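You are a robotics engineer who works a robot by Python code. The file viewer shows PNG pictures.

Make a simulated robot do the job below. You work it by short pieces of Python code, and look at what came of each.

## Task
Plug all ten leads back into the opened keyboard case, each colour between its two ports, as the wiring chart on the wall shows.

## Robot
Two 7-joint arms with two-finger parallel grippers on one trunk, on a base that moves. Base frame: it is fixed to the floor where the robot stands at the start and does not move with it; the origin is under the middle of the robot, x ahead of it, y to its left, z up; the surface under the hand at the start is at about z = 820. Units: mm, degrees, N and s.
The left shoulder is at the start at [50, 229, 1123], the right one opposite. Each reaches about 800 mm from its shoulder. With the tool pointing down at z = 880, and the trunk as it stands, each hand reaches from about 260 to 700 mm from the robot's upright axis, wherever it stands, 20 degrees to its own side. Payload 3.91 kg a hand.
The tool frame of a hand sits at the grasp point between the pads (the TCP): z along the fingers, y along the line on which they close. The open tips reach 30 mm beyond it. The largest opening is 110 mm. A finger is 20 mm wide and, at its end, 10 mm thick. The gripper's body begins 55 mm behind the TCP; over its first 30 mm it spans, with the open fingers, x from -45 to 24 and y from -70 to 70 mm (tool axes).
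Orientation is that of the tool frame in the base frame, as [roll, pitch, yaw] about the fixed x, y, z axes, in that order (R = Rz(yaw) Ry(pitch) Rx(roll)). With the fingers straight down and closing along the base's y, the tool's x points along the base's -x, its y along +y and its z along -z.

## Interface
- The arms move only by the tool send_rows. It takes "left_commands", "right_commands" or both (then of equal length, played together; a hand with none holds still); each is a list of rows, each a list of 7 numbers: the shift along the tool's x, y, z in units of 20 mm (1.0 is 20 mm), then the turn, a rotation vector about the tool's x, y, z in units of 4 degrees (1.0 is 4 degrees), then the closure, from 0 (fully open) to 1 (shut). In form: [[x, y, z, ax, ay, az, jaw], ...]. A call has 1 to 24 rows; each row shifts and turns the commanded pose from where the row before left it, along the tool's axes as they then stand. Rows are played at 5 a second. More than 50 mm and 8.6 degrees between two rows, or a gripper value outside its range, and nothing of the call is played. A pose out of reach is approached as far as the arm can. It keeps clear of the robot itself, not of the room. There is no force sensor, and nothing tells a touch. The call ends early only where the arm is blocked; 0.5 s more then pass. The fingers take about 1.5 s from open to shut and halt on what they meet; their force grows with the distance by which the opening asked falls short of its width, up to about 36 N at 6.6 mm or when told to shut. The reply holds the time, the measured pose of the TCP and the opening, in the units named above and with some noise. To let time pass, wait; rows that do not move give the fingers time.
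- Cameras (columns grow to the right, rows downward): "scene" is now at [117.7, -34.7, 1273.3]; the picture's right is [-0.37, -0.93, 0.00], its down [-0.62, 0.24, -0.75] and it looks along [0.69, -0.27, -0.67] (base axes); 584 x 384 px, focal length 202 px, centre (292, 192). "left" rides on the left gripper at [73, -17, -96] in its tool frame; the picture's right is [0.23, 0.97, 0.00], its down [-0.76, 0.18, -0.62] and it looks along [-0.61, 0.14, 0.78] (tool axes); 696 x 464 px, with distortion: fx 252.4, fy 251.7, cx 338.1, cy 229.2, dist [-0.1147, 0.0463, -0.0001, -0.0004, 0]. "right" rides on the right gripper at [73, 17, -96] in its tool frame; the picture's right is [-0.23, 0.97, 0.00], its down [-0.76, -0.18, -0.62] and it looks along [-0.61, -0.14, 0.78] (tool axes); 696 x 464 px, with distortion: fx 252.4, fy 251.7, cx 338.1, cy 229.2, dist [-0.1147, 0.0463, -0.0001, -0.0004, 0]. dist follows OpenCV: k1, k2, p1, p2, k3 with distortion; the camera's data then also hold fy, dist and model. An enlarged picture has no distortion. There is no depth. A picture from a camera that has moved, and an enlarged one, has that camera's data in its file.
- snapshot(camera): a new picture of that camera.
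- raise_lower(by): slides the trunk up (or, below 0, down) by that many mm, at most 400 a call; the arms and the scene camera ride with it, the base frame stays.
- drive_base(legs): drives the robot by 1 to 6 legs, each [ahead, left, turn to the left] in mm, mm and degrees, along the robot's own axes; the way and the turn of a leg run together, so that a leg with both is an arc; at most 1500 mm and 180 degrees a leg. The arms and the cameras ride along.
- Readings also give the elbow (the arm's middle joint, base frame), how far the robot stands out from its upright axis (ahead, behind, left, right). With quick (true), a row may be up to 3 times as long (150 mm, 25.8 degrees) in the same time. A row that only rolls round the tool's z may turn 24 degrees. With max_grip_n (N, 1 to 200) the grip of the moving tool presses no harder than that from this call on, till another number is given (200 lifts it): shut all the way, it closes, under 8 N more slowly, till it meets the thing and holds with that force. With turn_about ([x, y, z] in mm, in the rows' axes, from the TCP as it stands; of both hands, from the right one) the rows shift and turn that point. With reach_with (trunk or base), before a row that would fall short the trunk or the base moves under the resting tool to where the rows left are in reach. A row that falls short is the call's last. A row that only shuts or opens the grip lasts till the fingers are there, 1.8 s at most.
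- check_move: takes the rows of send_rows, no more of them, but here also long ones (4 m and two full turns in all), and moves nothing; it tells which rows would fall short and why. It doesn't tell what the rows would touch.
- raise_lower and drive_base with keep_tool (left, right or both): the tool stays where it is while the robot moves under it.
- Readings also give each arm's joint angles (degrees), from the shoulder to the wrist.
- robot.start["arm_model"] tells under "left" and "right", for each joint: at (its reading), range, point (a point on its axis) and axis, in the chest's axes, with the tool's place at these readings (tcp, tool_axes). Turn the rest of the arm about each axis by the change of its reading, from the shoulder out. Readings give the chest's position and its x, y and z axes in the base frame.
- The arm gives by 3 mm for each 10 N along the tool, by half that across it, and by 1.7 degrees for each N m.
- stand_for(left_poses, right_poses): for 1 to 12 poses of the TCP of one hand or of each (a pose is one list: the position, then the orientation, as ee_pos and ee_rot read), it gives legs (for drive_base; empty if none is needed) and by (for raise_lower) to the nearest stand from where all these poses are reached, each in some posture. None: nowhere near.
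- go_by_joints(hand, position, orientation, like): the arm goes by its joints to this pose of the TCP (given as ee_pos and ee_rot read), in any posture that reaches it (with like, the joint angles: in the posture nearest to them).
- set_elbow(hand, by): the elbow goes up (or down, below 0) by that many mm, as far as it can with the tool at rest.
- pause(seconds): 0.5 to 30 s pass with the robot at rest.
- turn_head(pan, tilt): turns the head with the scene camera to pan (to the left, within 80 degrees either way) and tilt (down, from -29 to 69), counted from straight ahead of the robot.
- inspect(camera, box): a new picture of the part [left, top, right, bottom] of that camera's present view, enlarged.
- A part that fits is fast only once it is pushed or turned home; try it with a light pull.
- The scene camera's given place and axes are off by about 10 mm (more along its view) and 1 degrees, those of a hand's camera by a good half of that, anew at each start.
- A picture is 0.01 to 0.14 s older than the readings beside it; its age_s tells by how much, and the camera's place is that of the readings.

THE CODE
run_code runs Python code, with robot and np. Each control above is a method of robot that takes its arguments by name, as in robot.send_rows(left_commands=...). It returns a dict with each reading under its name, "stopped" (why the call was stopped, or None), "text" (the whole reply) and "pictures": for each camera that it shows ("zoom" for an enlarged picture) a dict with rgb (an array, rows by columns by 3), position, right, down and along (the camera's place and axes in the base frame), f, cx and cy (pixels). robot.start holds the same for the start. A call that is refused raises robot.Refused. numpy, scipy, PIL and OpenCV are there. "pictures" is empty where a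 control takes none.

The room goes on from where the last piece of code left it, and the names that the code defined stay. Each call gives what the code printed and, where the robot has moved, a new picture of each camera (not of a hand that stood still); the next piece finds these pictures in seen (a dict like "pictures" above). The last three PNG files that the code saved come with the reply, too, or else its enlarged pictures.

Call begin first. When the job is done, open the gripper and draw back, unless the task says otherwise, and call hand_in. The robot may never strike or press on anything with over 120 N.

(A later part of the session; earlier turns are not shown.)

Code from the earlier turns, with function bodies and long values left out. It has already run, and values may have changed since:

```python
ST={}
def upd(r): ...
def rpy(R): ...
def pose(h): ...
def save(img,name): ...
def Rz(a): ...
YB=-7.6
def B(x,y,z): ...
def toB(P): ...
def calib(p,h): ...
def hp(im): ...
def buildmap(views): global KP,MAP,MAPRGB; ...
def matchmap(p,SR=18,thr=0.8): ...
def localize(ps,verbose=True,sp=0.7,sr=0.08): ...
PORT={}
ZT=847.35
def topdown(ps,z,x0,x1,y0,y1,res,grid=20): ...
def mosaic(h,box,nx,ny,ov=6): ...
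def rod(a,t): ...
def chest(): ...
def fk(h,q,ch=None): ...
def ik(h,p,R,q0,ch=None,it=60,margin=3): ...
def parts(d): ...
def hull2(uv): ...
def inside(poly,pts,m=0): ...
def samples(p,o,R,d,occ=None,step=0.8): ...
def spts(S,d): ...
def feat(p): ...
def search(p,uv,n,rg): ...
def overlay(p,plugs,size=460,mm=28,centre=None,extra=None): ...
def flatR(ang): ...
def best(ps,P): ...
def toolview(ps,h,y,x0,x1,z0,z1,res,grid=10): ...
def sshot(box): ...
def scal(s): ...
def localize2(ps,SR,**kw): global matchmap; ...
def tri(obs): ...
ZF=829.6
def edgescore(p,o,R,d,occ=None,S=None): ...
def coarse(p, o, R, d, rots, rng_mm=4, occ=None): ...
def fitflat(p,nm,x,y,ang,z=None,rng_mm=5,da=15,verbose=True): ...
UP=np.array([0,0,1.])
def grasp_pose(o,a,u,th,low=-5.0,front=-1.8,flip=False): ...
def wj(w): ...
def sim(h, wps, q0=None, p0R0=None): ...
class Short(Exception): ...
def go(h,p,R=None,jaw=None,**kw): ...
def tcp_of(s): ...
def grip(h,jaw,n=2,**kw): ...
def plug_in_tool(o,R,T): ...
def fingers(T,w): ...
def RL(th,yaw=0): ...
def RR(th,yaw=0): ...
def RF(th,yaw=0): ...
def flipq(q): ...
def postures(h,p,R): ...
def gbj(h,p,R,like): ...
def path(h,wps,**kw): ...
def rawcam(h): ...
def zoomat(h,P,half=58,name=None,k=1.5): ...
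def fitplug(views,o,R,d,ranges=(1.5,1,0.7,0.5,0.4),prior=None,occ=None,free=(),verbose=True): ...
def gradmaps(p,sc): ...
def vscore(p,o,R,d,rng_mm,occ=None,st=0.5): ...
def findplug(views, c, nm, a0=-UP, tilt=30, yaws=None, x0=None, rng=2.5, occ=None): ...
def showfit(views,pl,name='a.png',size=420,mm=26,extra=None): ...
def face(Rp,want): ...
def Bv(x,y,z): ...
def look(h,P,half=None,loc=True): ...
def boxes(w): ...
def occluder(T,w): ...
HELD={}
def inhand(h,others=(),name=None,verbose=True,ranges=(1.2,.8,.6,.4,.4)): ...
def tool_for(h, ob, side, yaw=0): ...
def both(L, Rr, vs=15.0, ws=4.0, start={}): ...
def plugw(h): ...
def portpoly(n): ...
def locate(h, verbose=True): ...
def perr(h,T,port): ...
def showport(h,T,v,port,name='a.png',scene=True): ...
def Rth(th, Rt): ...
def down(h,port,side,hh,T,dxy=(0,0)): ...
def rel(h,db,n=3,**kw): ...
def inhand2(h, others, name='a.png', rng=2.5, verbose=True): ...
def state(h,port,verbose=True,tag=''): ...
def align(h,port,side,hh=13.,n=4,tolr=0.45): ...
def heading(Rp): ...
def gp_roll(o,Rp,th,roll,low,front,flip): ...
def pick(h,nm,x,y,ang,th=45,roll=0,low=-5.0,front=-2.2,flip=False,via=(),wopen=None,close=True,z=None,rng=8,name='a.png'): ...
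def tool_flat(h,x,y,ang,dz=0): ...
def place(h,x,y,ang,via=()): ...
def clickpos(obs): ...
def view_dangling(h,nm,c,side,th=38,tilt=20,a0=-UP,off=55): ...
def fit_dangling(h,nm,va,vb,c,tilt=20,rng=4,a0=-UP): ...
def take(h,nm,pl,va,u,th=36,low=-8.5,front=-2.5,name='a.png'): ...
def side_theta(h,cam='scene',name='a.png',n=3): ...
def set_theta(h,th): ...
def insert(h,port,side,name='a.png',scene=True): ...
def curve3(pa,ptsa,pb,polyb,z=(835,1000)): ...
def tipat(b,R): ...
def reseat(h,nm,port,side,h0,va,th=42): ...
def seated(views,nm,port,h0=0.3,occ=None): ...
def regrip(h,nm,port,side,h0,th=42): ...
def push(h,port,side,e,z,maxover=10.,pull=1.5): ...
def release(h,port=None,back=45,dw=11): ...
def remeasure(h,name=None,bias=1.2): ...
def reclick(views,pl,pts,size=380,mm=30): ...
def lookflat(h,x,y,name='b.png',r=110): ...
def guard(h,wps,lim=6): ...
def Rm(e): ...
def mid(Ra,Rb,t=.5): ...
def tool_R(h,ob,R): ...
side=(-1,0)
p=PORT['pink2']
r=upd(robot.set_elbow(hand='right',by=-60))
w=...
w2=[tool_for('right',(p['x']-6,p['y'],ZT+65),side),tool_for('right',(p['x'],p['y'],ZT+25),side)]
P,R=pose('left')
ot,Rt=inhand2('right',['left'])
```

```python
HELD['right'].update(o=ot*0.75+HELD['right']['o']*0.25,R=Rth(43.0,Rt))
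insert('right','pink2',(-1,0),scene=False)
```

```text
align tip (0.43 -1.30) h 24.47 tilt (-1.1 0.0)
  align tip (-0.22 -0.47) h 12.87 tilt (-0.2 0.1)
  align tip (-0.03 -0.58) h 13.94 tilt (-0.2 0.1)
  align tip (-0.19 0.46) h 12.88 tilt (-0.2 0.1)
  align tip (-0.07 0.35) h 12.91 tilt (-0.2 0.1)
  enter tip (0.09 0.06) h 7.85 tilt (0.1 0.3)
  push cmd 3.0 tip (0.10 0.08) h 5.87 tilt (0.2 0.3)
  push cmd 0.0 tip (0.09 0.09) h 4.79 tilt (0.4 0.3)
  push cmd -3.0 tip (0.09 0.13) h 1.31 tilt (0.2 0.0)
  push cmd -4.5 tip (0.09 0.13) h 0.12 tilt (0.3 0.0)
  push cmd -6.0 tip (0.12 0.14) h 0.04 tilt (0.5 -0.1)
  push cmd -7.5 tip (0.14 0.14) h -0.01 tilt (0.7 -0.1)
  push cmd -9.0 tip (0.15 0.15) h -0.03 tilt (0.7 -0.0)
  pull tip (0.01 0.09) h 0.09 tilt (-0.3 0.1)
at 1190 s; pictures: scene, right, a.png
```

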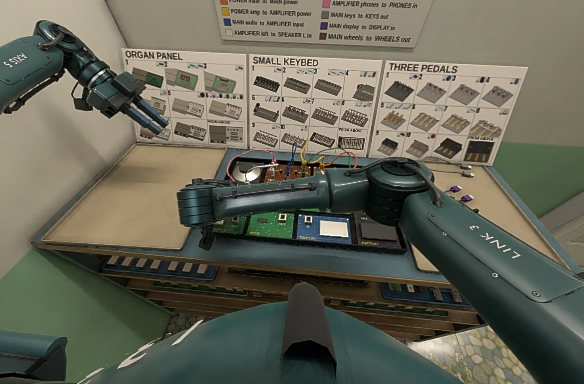

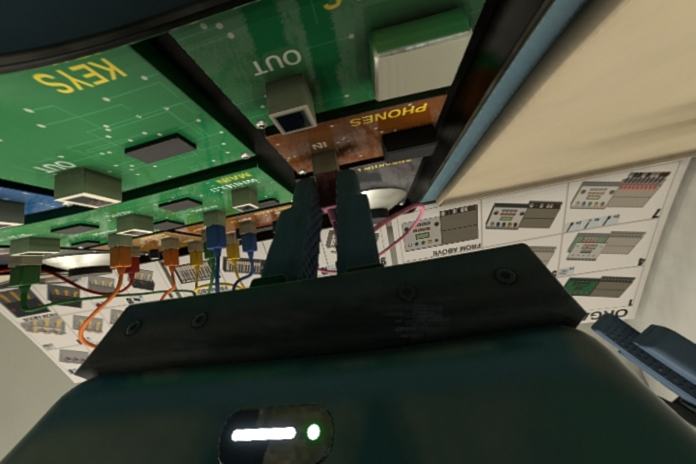

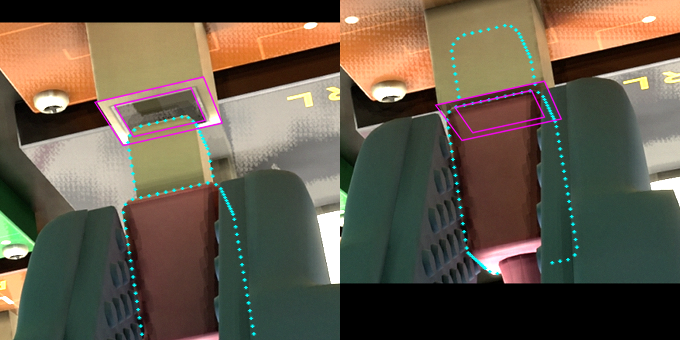

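```python
release('right','pink2')
P,R=pose('right')
w=[(B(-140,120,1000),R),(B(-130,-50,1030),RF(30,0)),(B(-90,-230,1040),RF(20,0))]
print(rpy(R),rpy(RF(43,0)))
print(guard('right',w))
path('right',w,vs=22)
v=zoomat('scene',B(-10,60,870),85,'a.png',1)
v=zoomat('scene',B(0,-400,830),55,'b.png',1)
```

```text
right width 23.6
jump on release [ 1.11 -0.73  0.01]
pink2 shoulder [-0.01  0.09  0.34] tilt [-0.03  0.18] inl 0.94
[179.7  42.8 172. ] [180.   43.  172.4]
[(array([  86.,   -8.,  -85.,  105.,   46., -111.,  103.]), 0, array([-170., -162., 1105.])), (array([  86.,   24.,  -71.,  126.,   66., -110.,   93.]), 0, array([-183., -336., 1110.])), (array([  82.,   57.,  -61.,  122.,   79., -102.,   60.]), 0, array([-289., -476., 1108.]))]
right [ -90.23 -231.06 1043.1 ] err [-0.23 -1.06  3.1 ] 0.6 w 23.6 q [ 98  60 -80 122  84 -93  61]
at 1199 s; pictures: scene, right, s.png, a.png, b.png
```

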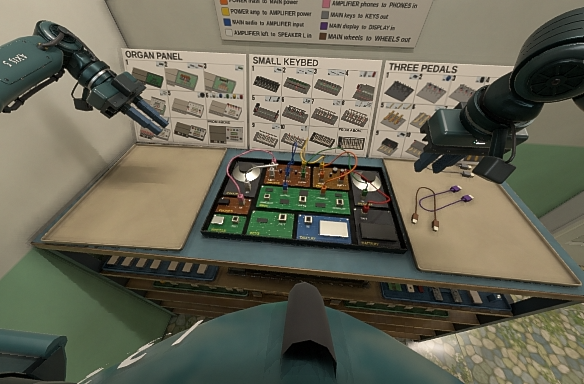

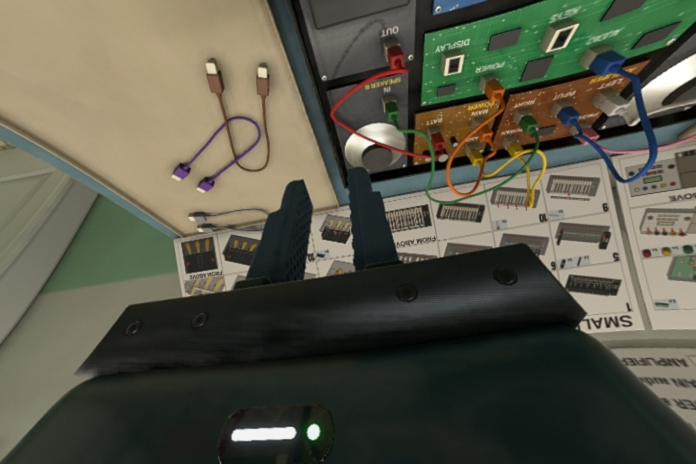

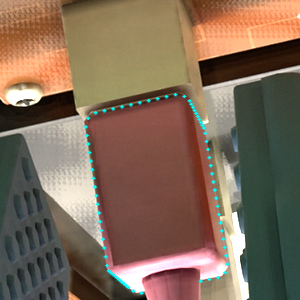

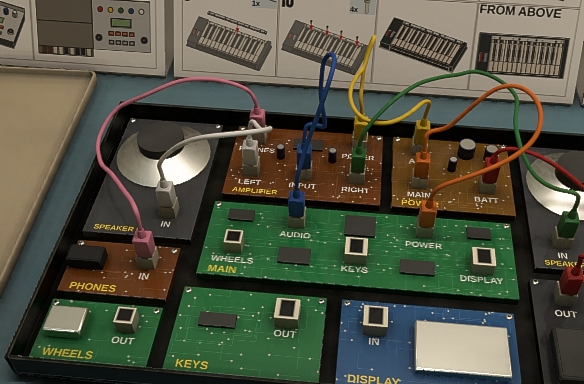

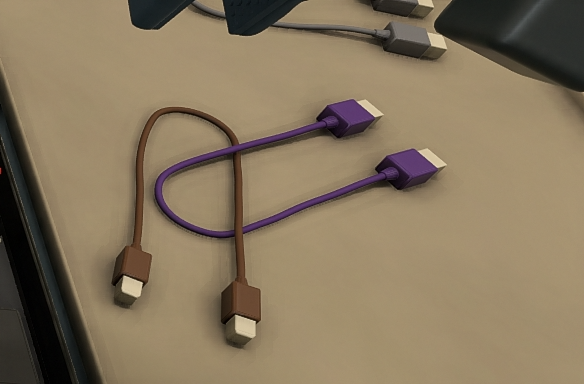

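```python
pg,Rg=gp_roll(B(-80,-305,ZF),flatR(162),90,0,-4.5,0,False)
w=[(pg+UP*75,Rg)]
print(guard('right',w+[(pg,Rg)]))
path('right',[(a,b,wj(40)) for a,b in w],vs=20);upd(robot.pause(seconds=0.5))
s=zoomat('right',B(-20,-370,ZF),200,'a.png',1)
save(topdown([zoomat('scene',B(0,-400,830),55),s],832,-140,100,-520,-270,0.4),'b.png')
```

```text
[(array([ 87.,  62., -87., 103.,  89., -90.,  59.]), 0, array([-310., -490., 1118.])), (array([ 79.,  61., -91., 101.,  83., -81.,  59.]), 0, array([-307., -487., 1095.]))]
right [ -70.49 -308.73  927.3 ] err [ 0.   -0.64 -2.8 ] 0.4 w 39.5 q [ 87  62 -87 103  89 -90  59]
at 1201 s; pictures: scene, right, a.png, b.png
```

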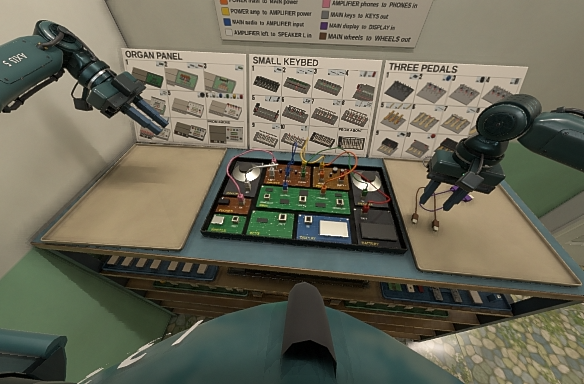

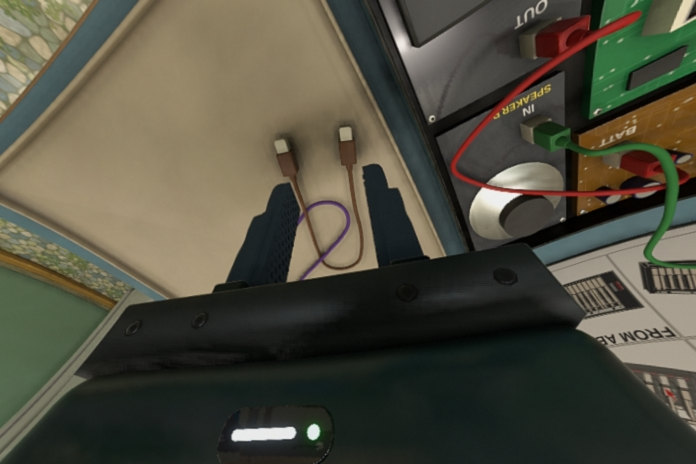

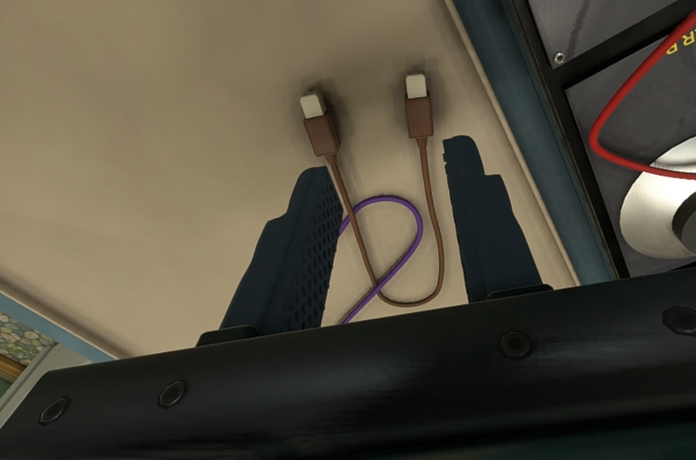

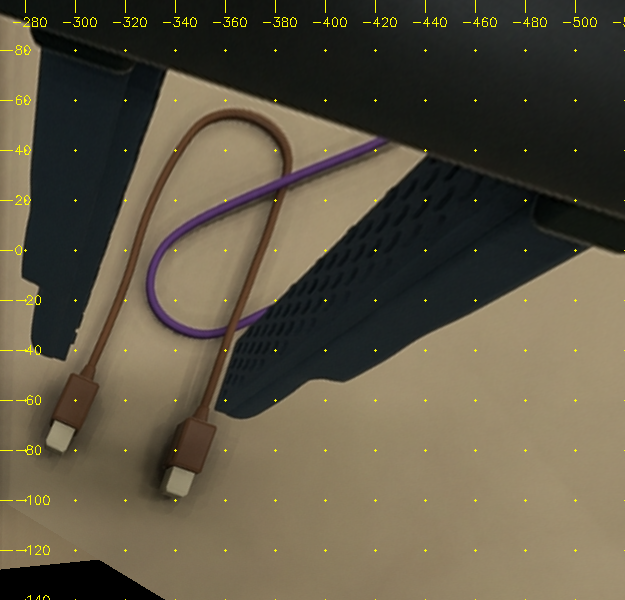

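```python
o,Rp=pick('right','brown',-71,-296,157,th=90,low=-4.5,front=0,flip=False)
P,R=pose('right')
w=[(P+UP*50,R),(B(-10,-320,960),RF(10,-35)),(B(70,-370,975),RF(20,-40))]
print(guard('right',w))
path('right',w,vs=10,ws=4);upd(robot.pause(seconds=0.5))
v=zoomat('scene',B(10,-390,870),65,'b.png',1)
```

```text
right [ -59.86 -299.95  910.4 ] err [ 1.94 -0.04  0.3 ] 0.3 w 39.5 q [ 85  60 -88 101  87 -88  65]
brown [ -69.57 -295.78  829.35] ang 156.2 score 0.76 inl 0.94
brown [ -70.66 -295.76  829.34] ang 156.5 score 0.88 inl 0.99
right [ -60.5  -298.93  856.7 ] err [0.99 0.82 1.86] 0.2 w 23.8 q [ 79  58 -91  99  83 -81  65]
right width 11.4
[(array([ 84.,  59., -88., 100.,  87., -87.,  65.]), 0, array([-298., -483., 1112.])), (array([ 90.,  56., -87.,  95.,  81., -90.,  73.]), 0, array([-283., -473., 1130.])), (array([ 92.,  49., -88.,  76.,  72., -86.,  67.]), 0, array([-255., -448., 1136.]))]
right [  69.58 -370.25  975.1 ] err [-0.42 -0.25  0.1 ] 0.1 w 11.4 q [ 89  49 -85  77  70 -86  67]
at 1212 s; pictures: scene, right, a.png, b.png
```

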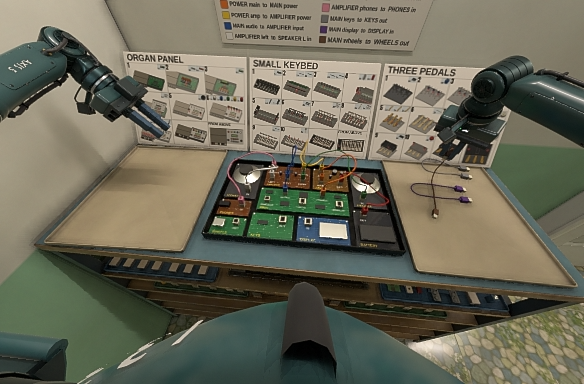

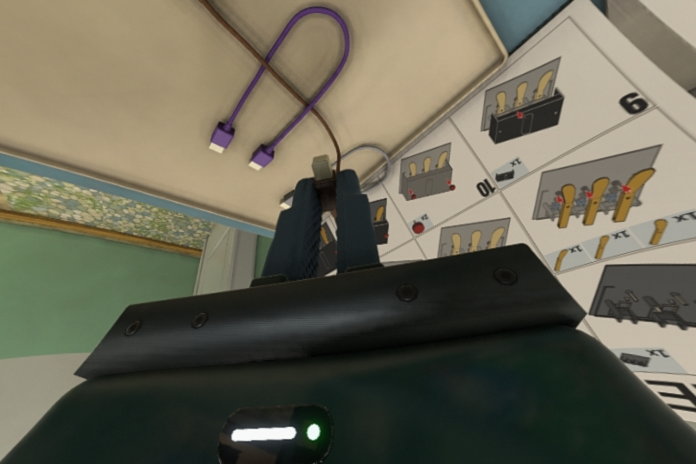

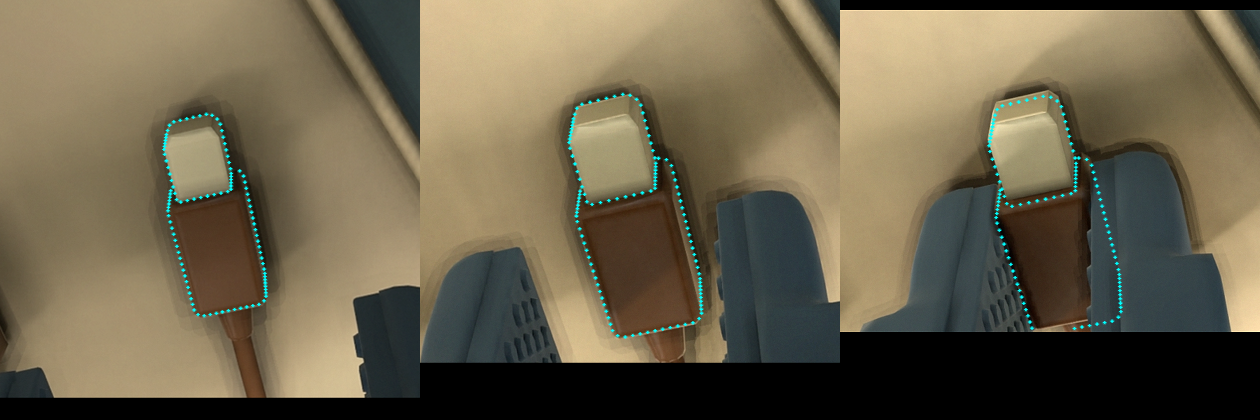

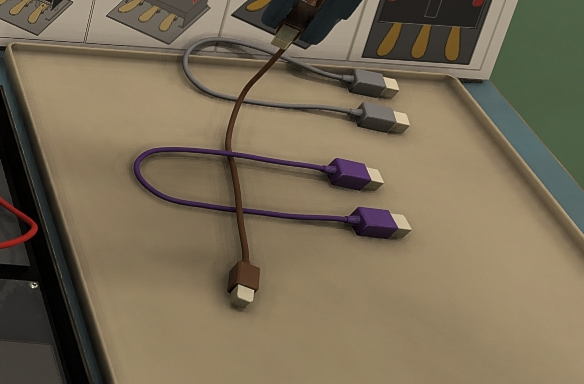

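```python
w=[(B(115,-385,1020),RF(25,-40))]
print(guard('right',w))
path('right',w,vs=5,ws=4);upd(robot.pause(seconds=0.5))
v=zoomat('scene',B(30,-390,870),65,'b.png',1)
```

```text
[(array([ 94.,  42., -85.,  63.,  67., -85.,  60.]), 0, array([-232., -420., 1152.]))]
right [ 114.53 -385.04 1019.9 ] err [-0.47 -0.04 -0.1 ] 0.4 w 11.4 q [ 93  42 -84  63  67 -86  60]
at 1216 s; pictures: scene, right, b.png
```

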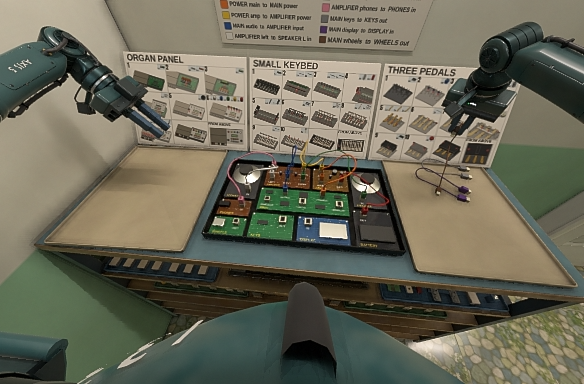

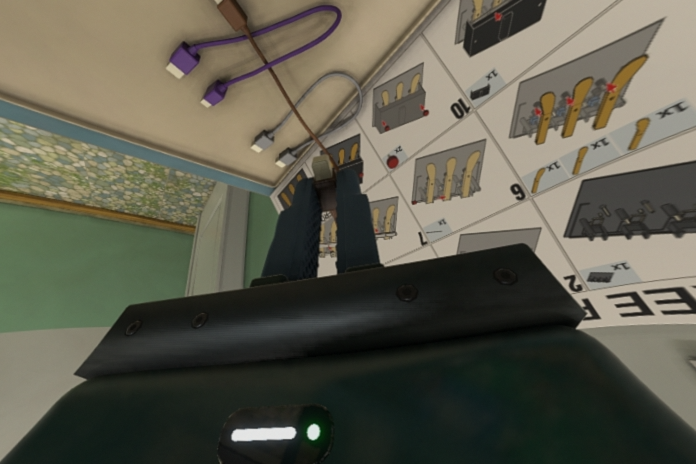

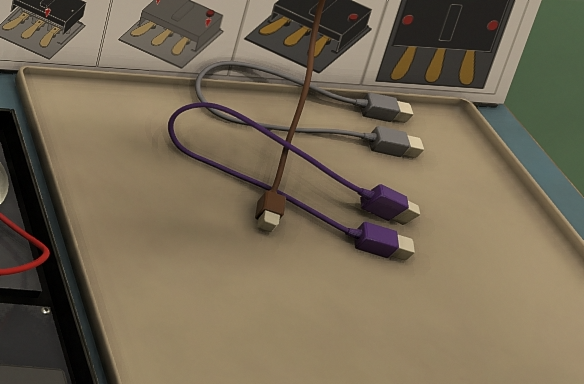

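```python
w=[(B(95,-385,1075),RF(25,-40))]
print(guard('right',w))
path('right',w,vs=4,ws=4);upd(robot.pause(seconds=0.5))
v=zoomat('scene',B(50,-390,870),55,'b.png',1)
```

```text
[(array([ 99.,  44., -83.,  67.,  68., -92.,  60.]), 0, array([-242., -429., 1172.]))]
right [  96.22 -383.14 1075.7 ] err [1.22 1.86 0.7 ] 0.2 w 11.4 q [ 98  44 -82  66  68 -93  60]
at 1220 s; pictures: scene, right, b.png
```

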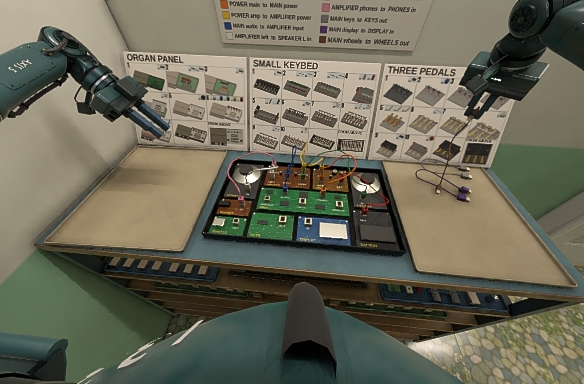

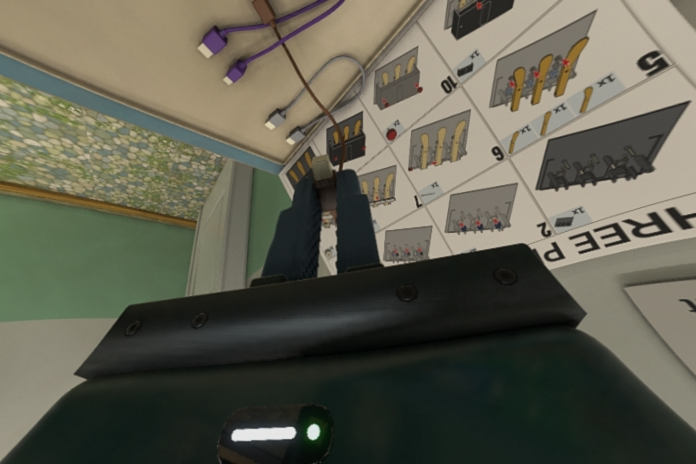

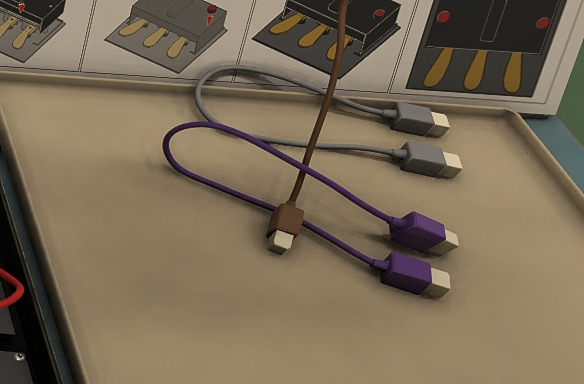

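```python
ims=[]
for k in range(3):
    P,R=pose('right');go('right',P+Bv(0,0,20),R,vs=4,verbose=False);upd(robot.pause(seconds=0.5))
    ims.append(zoomat('scene',B(60,-400,870),45)['rgb'])
save(np.hstack(ims),'b.png')
```

```text
at 1227 s; pictures: scene, right, b.png
```

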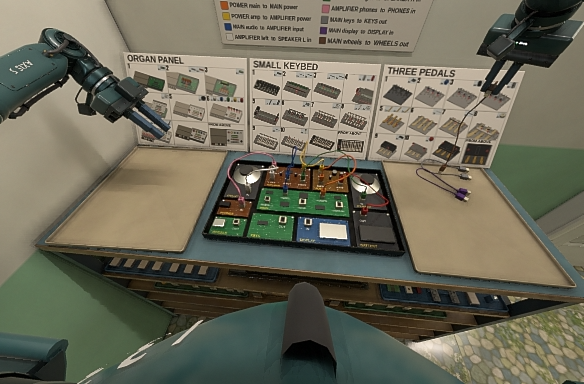

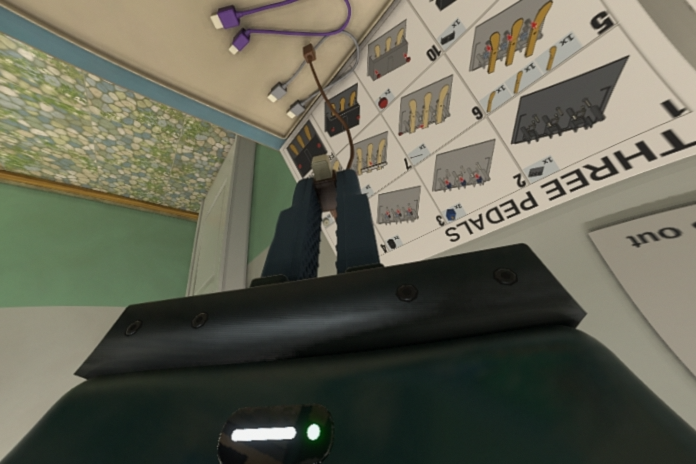

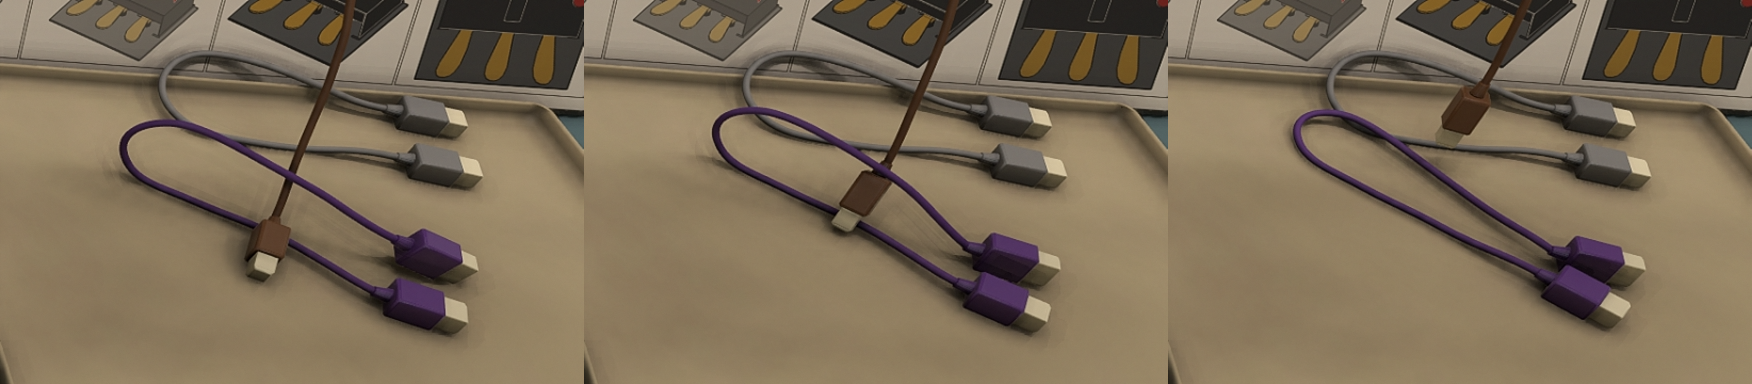

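```python
w=[(B(40,-385,1200),RF(25,-20)),(B(-110,-330,1230),RF(25,30)),(B(-115,-180,1230),RR(35,-10)),(B(-115,-10,1220),RR(35,0))]
for s_ in guard('right',w):print('  ',s_)
path('right',w,vs=14,ws=5)
wl=[(B(-40,310,1070),RL(38,0)),(B(-125,170,1030),RL(38,0))]
for s_ in guard('left',wl):print('  ',s_)
path('left',[(a,b,wj(45)) for a,b in wl],vs=20);upd(robot.pause(seconds=1))
v1=zoomat('scene',B(-120,20,960),70,'b.png',1)
```

```text
(array([ 110.,   50.,  -76.,   73.,   77., -103.,   39.]), 0, array([-273., -451., 1214.]))
   (array([ 112.,   68.,  -64.,  100.,  105., -108.,   10.]), 0, array([-350., -505., 1194.]))
   (array([104.,  54., -59.,  99., 123., -96., -19.]), 0, array([-282., -465., 1193.]))
   (array([105.,  29., -65.,  95., 117., -87., -14.]), 0, array([-204., -359., 1218.]))
right [-117.14  -10.48 1222.8 ] err [-2.14 -0.48  2.8 ] 0.4 w 11.4 q [105  28 -62  93 117 -89 -14]
   (array([ 96.,  64., -82.,  82., -53.,  90., 113.]), 0, array([-323.,  501., 1148.]))
   (array([ 94.,  65., -85., 116., -60.,  68., 137.]), 0, array([-328.,  505., 1141.]))
left [-124.49  169.32 1026.4 ] err [ 0.51 -0.68 -3.6 ] 0.3 w 44.7 q [ 94  65 -85 116 -60  67 138]
at 1243 s; pictures: scene, right, left, b.png
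```

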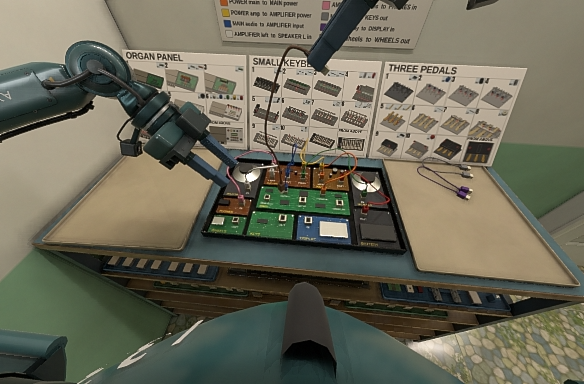

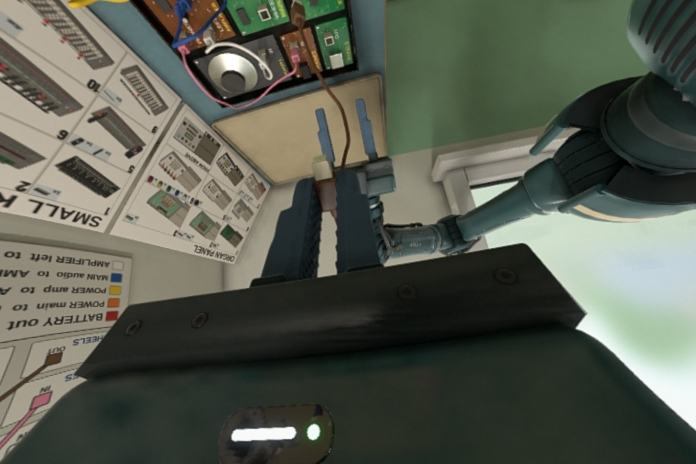

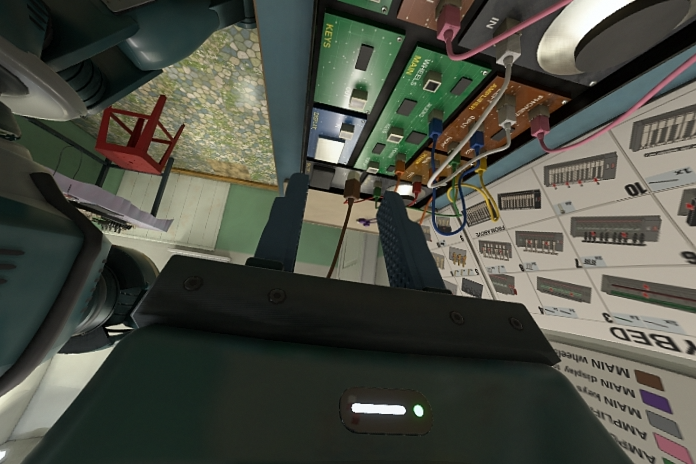

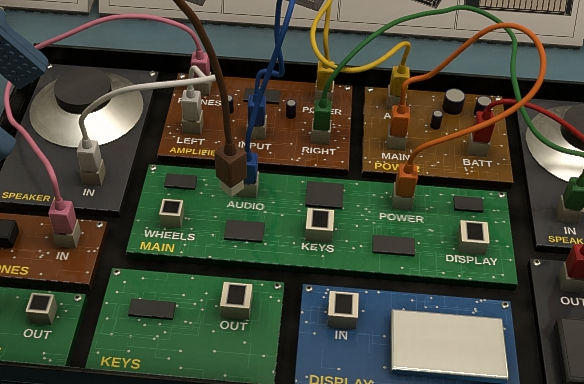

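```python
c=clickpos([(v1,230,168),(calib(seen['left'],'left'),352,189)])
P,R=pose('right');go('right',P+Bv(-15,-10,5),R,vs=5);c=c+Bv(-15,-10,5)
va,vb=view_dangling('left','brown',c,(0,1))
pl=fit_dangling('left','brown',va,vb,c,tilt=30,rng=4)
```

```text
plug at [-102.46   53.32  955.74] [0.2 0.2]
right [-131.27  -21.05 1227.8 ] err [ 0.52 -0.91  0.3 ] 0.1 w 11.4 q [106  31 -63  97 119 -88 -12]
left [-116.94  118.07  998.  ] err [0.52 2.41 0.97] 0.1 w 44.7 q [ 92  57 -88 116 -66  61 144]
fit n 198 inl 0.91 med 0.079 sd [0.05 0.19 0.09 0.62 0.33 1.47] off [-0.    0.01 -0.  ]
brown o [-113.15   48.02  952.47] axis [ 0.01  0.01 -1.  ] x [ 0.74 -0.67  0.  ] score 0.87
at 1247 s; pictures: scene, right, left, a.png
```

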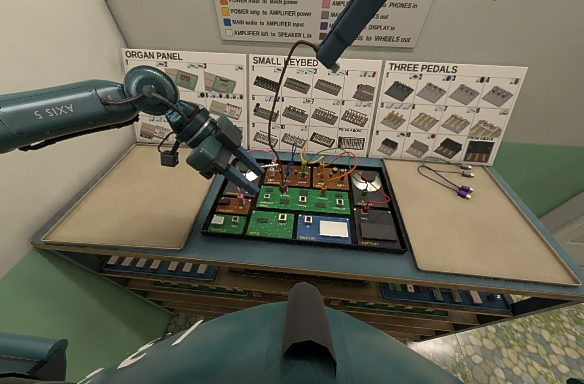

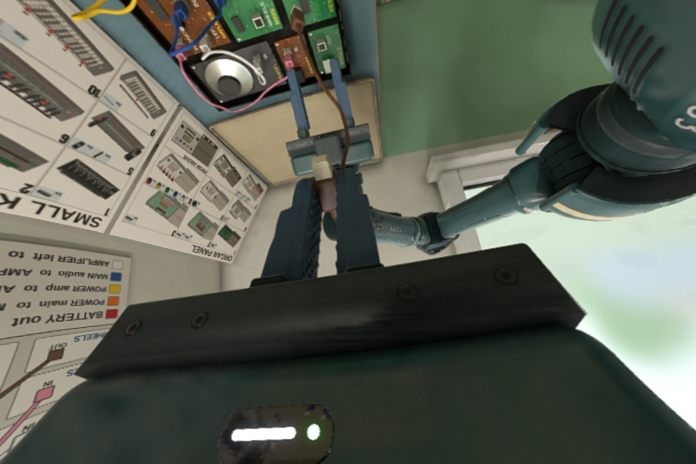

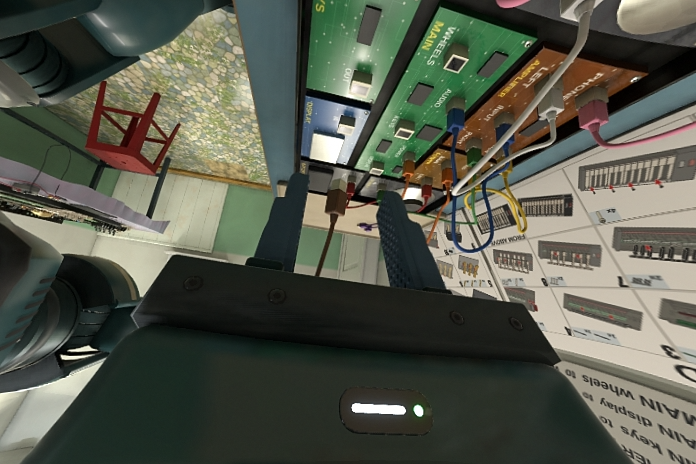

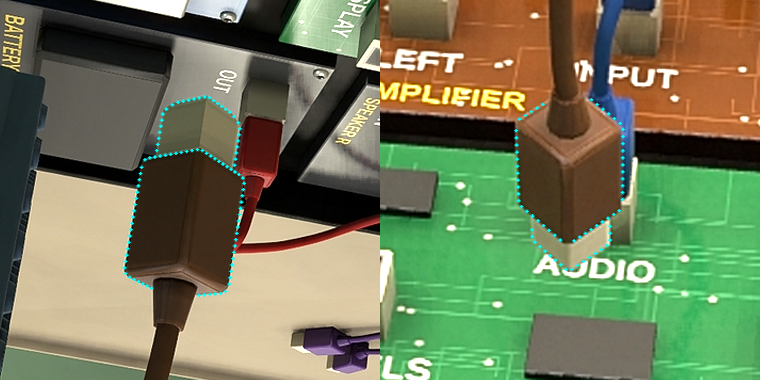

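```python
u=face(pl[1],Bv(0.5,1,0));print(Rz(-YB)@u)
pg,Rg=grasp_pose(pl[0],pl[1][:,2],u,37,low=-8.5,front=-2.5)
print(guard('left',[(pg+u*30,Rg),(pg,Rg)]))
take('left','brown',pl,va,u,37)
```

```text
[0.67 0.74 0.02]
[(array([ 89.,  34., -86.,  87., -56.,  87., 100.]), 0, array([-208.,  390., 1122.])), (array([ 89.,  34., -86.,  91., -56.,  83., 104.]), 0, array([-206.,  386., 1121.]))]
moved [-1.62  0.49  0.02] score 0.81 inl 0.99
moved [ 0.49 -0.36 -0.23] score 0.84 inl 0.95
expected [ 5.88 -0.37 35.74]
left width 11.3
fit n 90 inl 0.90 med 0.049 sd [0.4  0.47 0.34 0.68 0.66 0.56] off []
left in hand [ 5.6  -0.29 36.32] tip [11.82 -0.25 44.4 ] theta 37.6 n [ 0.    1.   -0.01] loc [None]
theta used 36.8
at 1255 s; pictures: scene, left, a.png
```

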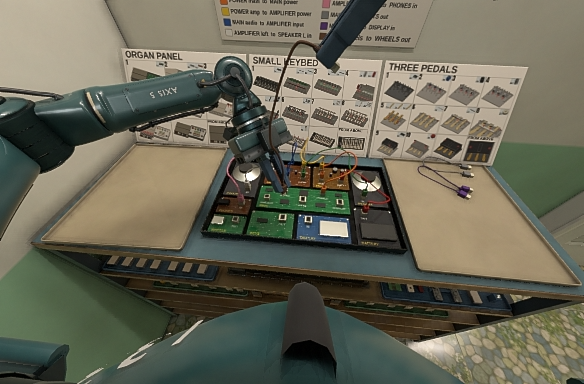

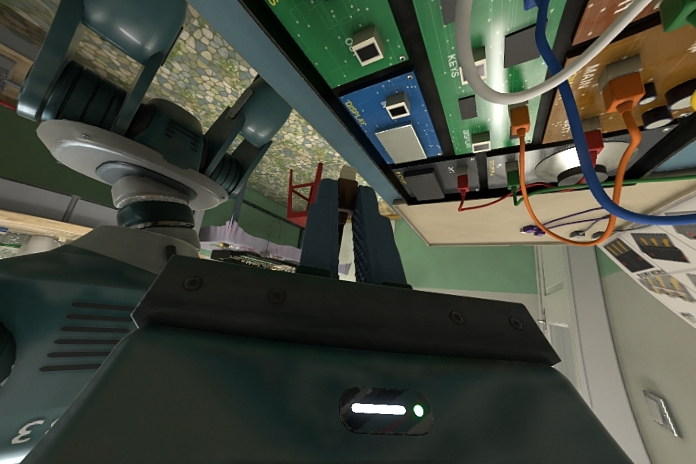

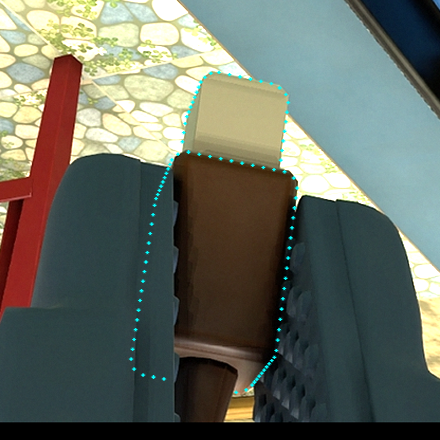

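```python
print(plugw('left'),plugw('right'))
L=[tool_R('left',(-115,90,1080),RL(37,-25)),tool_R('left',(-115,65,1170),RL(37,-10))]
Rr=[tool_R('right',(-125,-70,1090),RR(45,0)),tool_R('right',(-125,-5,975),RR(60,0))]
print(guard('left',L));print(guard('right',Rr))
both(L,Rr,vs=12);upd(robot.pause(seconds=0.5))
v1=zoomat('scene',B(-120,20,1060),130,'b.png',1)
```

```text
[-114.21   47.33  951.05] [-131.74  -14.58 1200.3 ]
[(array([100.,  43., -79.,  96., -49.,  87., 124.]), 0, array([-241.,  430., 1173.])), (array([112.,  40., -77.,  93., -47.,  85., 144.]), 0, array([-245.,  417., 1222.]))]
[(array([ 86.,  50., -61., 113., 117., -74., -24.]), 0, array([-259., -452., 1120.])), (array([ 64.,  48., -66., 117., 107., -48., -35.]), 0, array([-270., -445., 1037.]))]
left [-111.45   82.18 1202.3 ] err [ 0.25  0.15 -0.08] q [112  40 -78  94 -47  85 144]
right [-125.36  -22.27  998.  ] err [-0.28 -0.19  1.59] q [ 64  48 -66 117 107 -48 -35]
at 1261 s; pictures: scene, right, left, b.png
```

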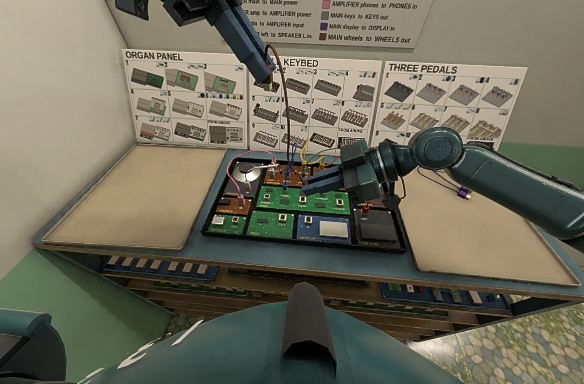

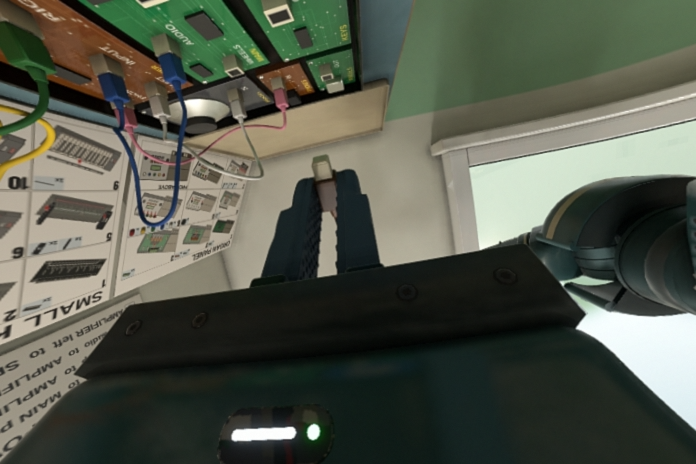

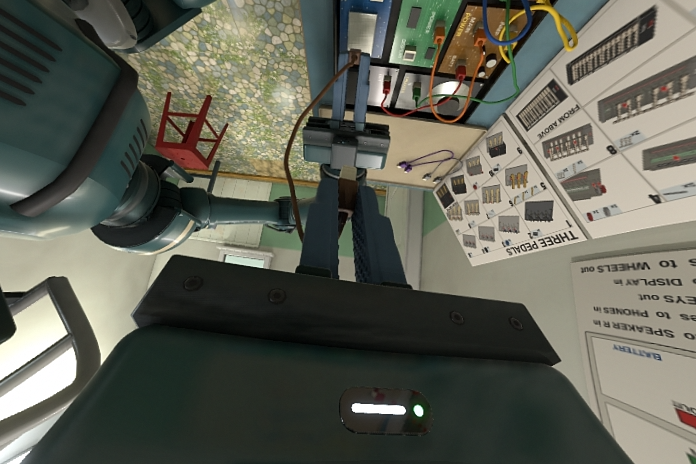

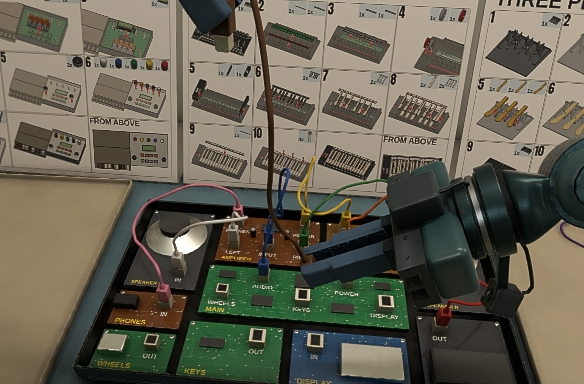

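```python
path('right',[tool_R('right',(-135,25,958),RR(62,0))],vs=6)
grip('right',wj(45));HELD.pop('right');upd(robot.pause(seconds=1))
P,R=pose('right');path('right',[(P+Bv(0,-50,20),R),(B(-135,-80,1010),RR(38,0))],vs=10);upd(robot.pause(seconds=2))
v1=zoomat('scene',B(-130,30,950),60,'b.png',1)
```

```text
right [-133.84    8.78  977.8 ] err [ 1.24  1.6  -1.  ] 0.5 w 11.4 q [ 62  44 -69 117 101 -44 -32]
right width 44.3
right [-135.08  -81.68 1011.3 ] err [-0.08 -1.68  1.3 ] 0.3 w 44.3 q [ 76  52 -68 120 104 -69 -24]
at 1269 s; pictures: scene, right, b.png
```

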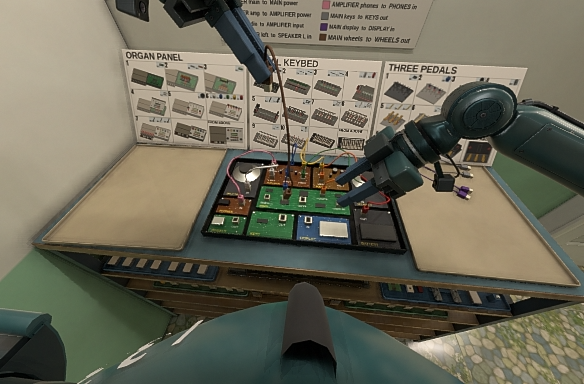

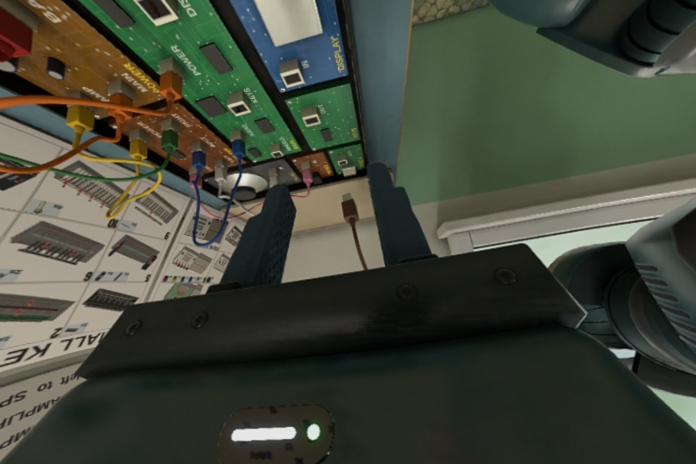

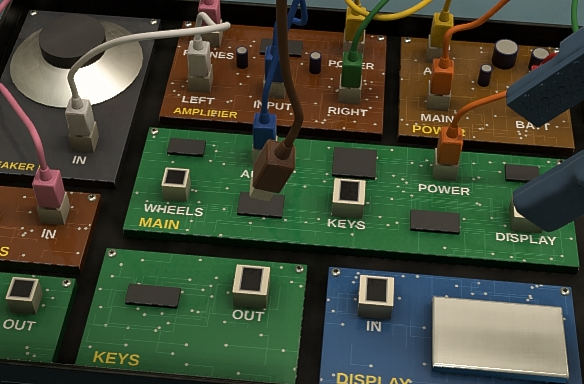

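```python
c=clickpos([(v1,274,166),(calib(seen['right'],'right'),350,210)])
va,vb=view_dangling('right','brown',c,(0,-1),th=45)
pl=fit_dangling('right','brown',va,vb,c,tilt=30,rng=4,a0=Bv(0,0.3,-1))
```

```text
plug at [-135.79   36.3   970.75] [0.6 0.6]
right [-136.42  -37.67 1004.2 ] err [-0.63  0.27 -1.3 ] 0.3 w 44.3 q [ 73  47 -68 120 100 -61 -22]
fit n 190 inl 0.92 med 0.065 sd [0.07 0.22 0.09 0.57 0.28 0.51] off [-0.01 -0.01 -0.01]
brown o [-135.5    39.86  962.29] axis [ 0.06  0.32 -0.95] x [0.99 0.08 0.09] score 0.86
at 1272 s; pictures: scene, right, a.png
```

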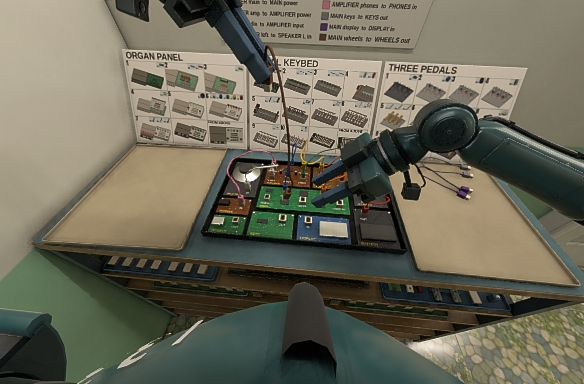

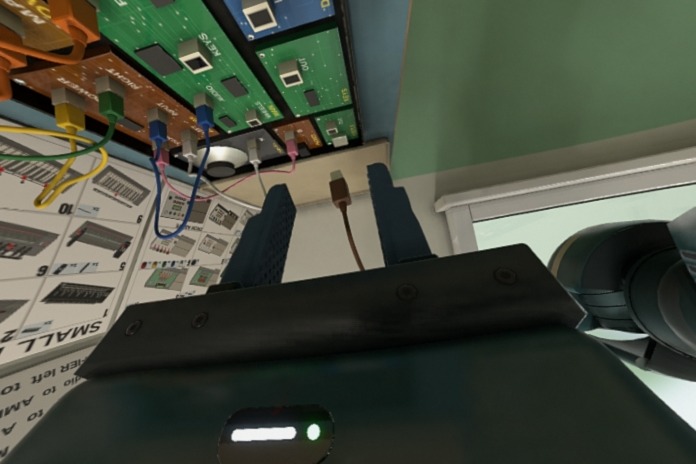

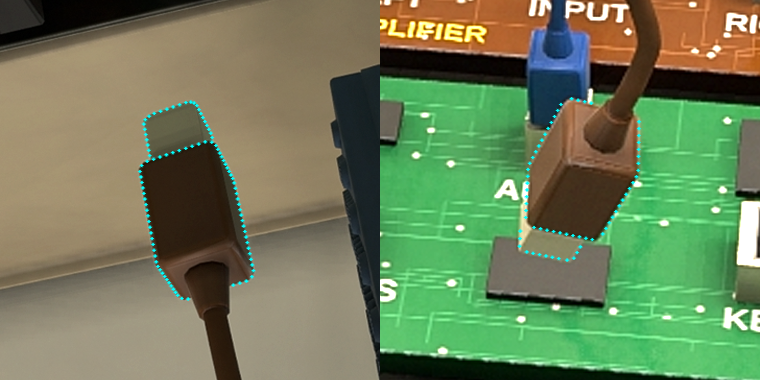

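```python
u=face(pl[1],Bv(0,-1,0));print(Rz(-YB)@u)
pg,Rg=grasp_pose(pl[0],pl[1][:,2],u,37,low=-8.5,front=-2.5)
print(guard('right',[(pg+u*30,Rg),(pg,Rg)]))
take('right','brown',pl,va,u,37)
```

```text
[ 0.11 -0.94 -0.31]
[(array([ 63.,  46., -67., 117., 101., -51., -38.]), 0, array([-264., -434., 1032.])), (array([ 66.,  41., -69., 117.,  97., -51., -32.]), 0, array([-245., -415., 1034.]))]
moved [-0.09  0.21 -0.93] score 0.89 inl 1.00
expected [ 5.29 -0.08 35.04]
right width 11.9
fit n 91 inl 0.99 med 0.065 sd [0.14 0.61 0.13 0.88 0.35 0.54] off []
right in hand [ 5.09 -0.12 35.28] tip [11.27 -0.13 43.39] theta 37.3 n [ 0. -1. -0.] loc [None]
theta used 36.5
at 1277 s; pictures: scene, right, a.png
```

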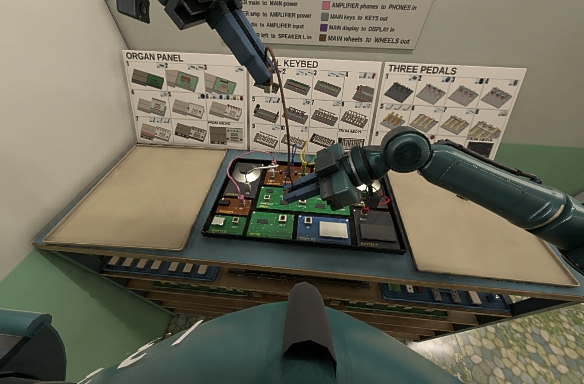

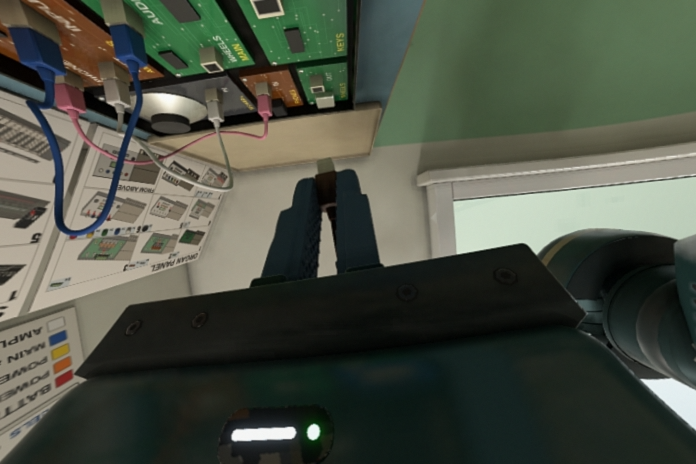

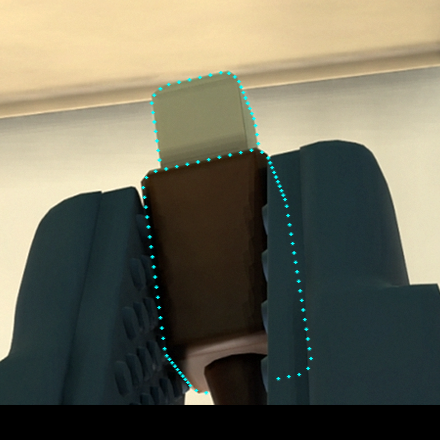

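```python
p=PORT['brown1'];side=(-1,0)
L=[tool_R('left',(-110,130,1120),RL(37,-10)),tool_R('left',(-90,200,1040),RL(37,-10)),tool_R('left',(-75,210,1000),RL(37,-10)),tool_R('left',(-70,210,990),RL(37,-10))]
Rr=[tool_R('right',(-120,60,950),RR(42,-30)),tool_for('right',(-95,95,915),side),tool_for('right',(-65,p['y'],ZT+30),side),tool_for('right',(p['x'],p['y'],ZT+24),side)]
for s_ in guard('left',L):print('L',s_)
for s_ in guard('right',Rr):print('R',s_)
assert max(x[2][1] for x in sim('left',L))<512
both(L[:2],Rr[:2],vs=12);upd(robot.pause(seconds=0.5))
v1=zoomat('left',B(-70,110,920),150,'b.png',1)
```

```text
L (array([106.,  52., -79.,  99., -48.,  86., 135.]), 0, array([-277.,  463., 1189.]))
L (array([ 97.,  61., -82.,  98., -52.,  85., 120.]), 0, array([-309.,  493., 1151.]))
L (array([ 93.,  61., -84.,  95., -54.,  83., 115.]), 0, array([-307.,  492., 1139.]))
L (array([ 92.,  60., -84.,  95., -55.,  82., 114.]), 0, array([-304.,  491., 1135.]))
R (array([ 77.,  30., -79., 124.,  60., -65.,  36.]), 0, array([-200., -364., 1070.]))
R (array([  75.,   -2.,  -83.,  104.,   40., -106.,   95.]), 0, array([-174., -197., 1050.]))
R (array([ 73.,  -2., -87.,  96.,  37., -99.,  92.]), 0, array([-177., -196., 1038.]))
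R (array([ 73.,  -2., -87.,  92.,  36., -95.,  89.]), 0, array([-177., -197., 1039.]))
left [ -87.78  217.1  1073.4 ] err [-1.08  0.07  1.02] q [ 97  60 -81  97 -52  86 121]
right [-112.65   94.23  947.7 ] err [-0.81 -0.86  1.31] q [  76   -2  -83  104   40 -107   95]
at 1283 s; pictures: scene, right, left, b.png
```

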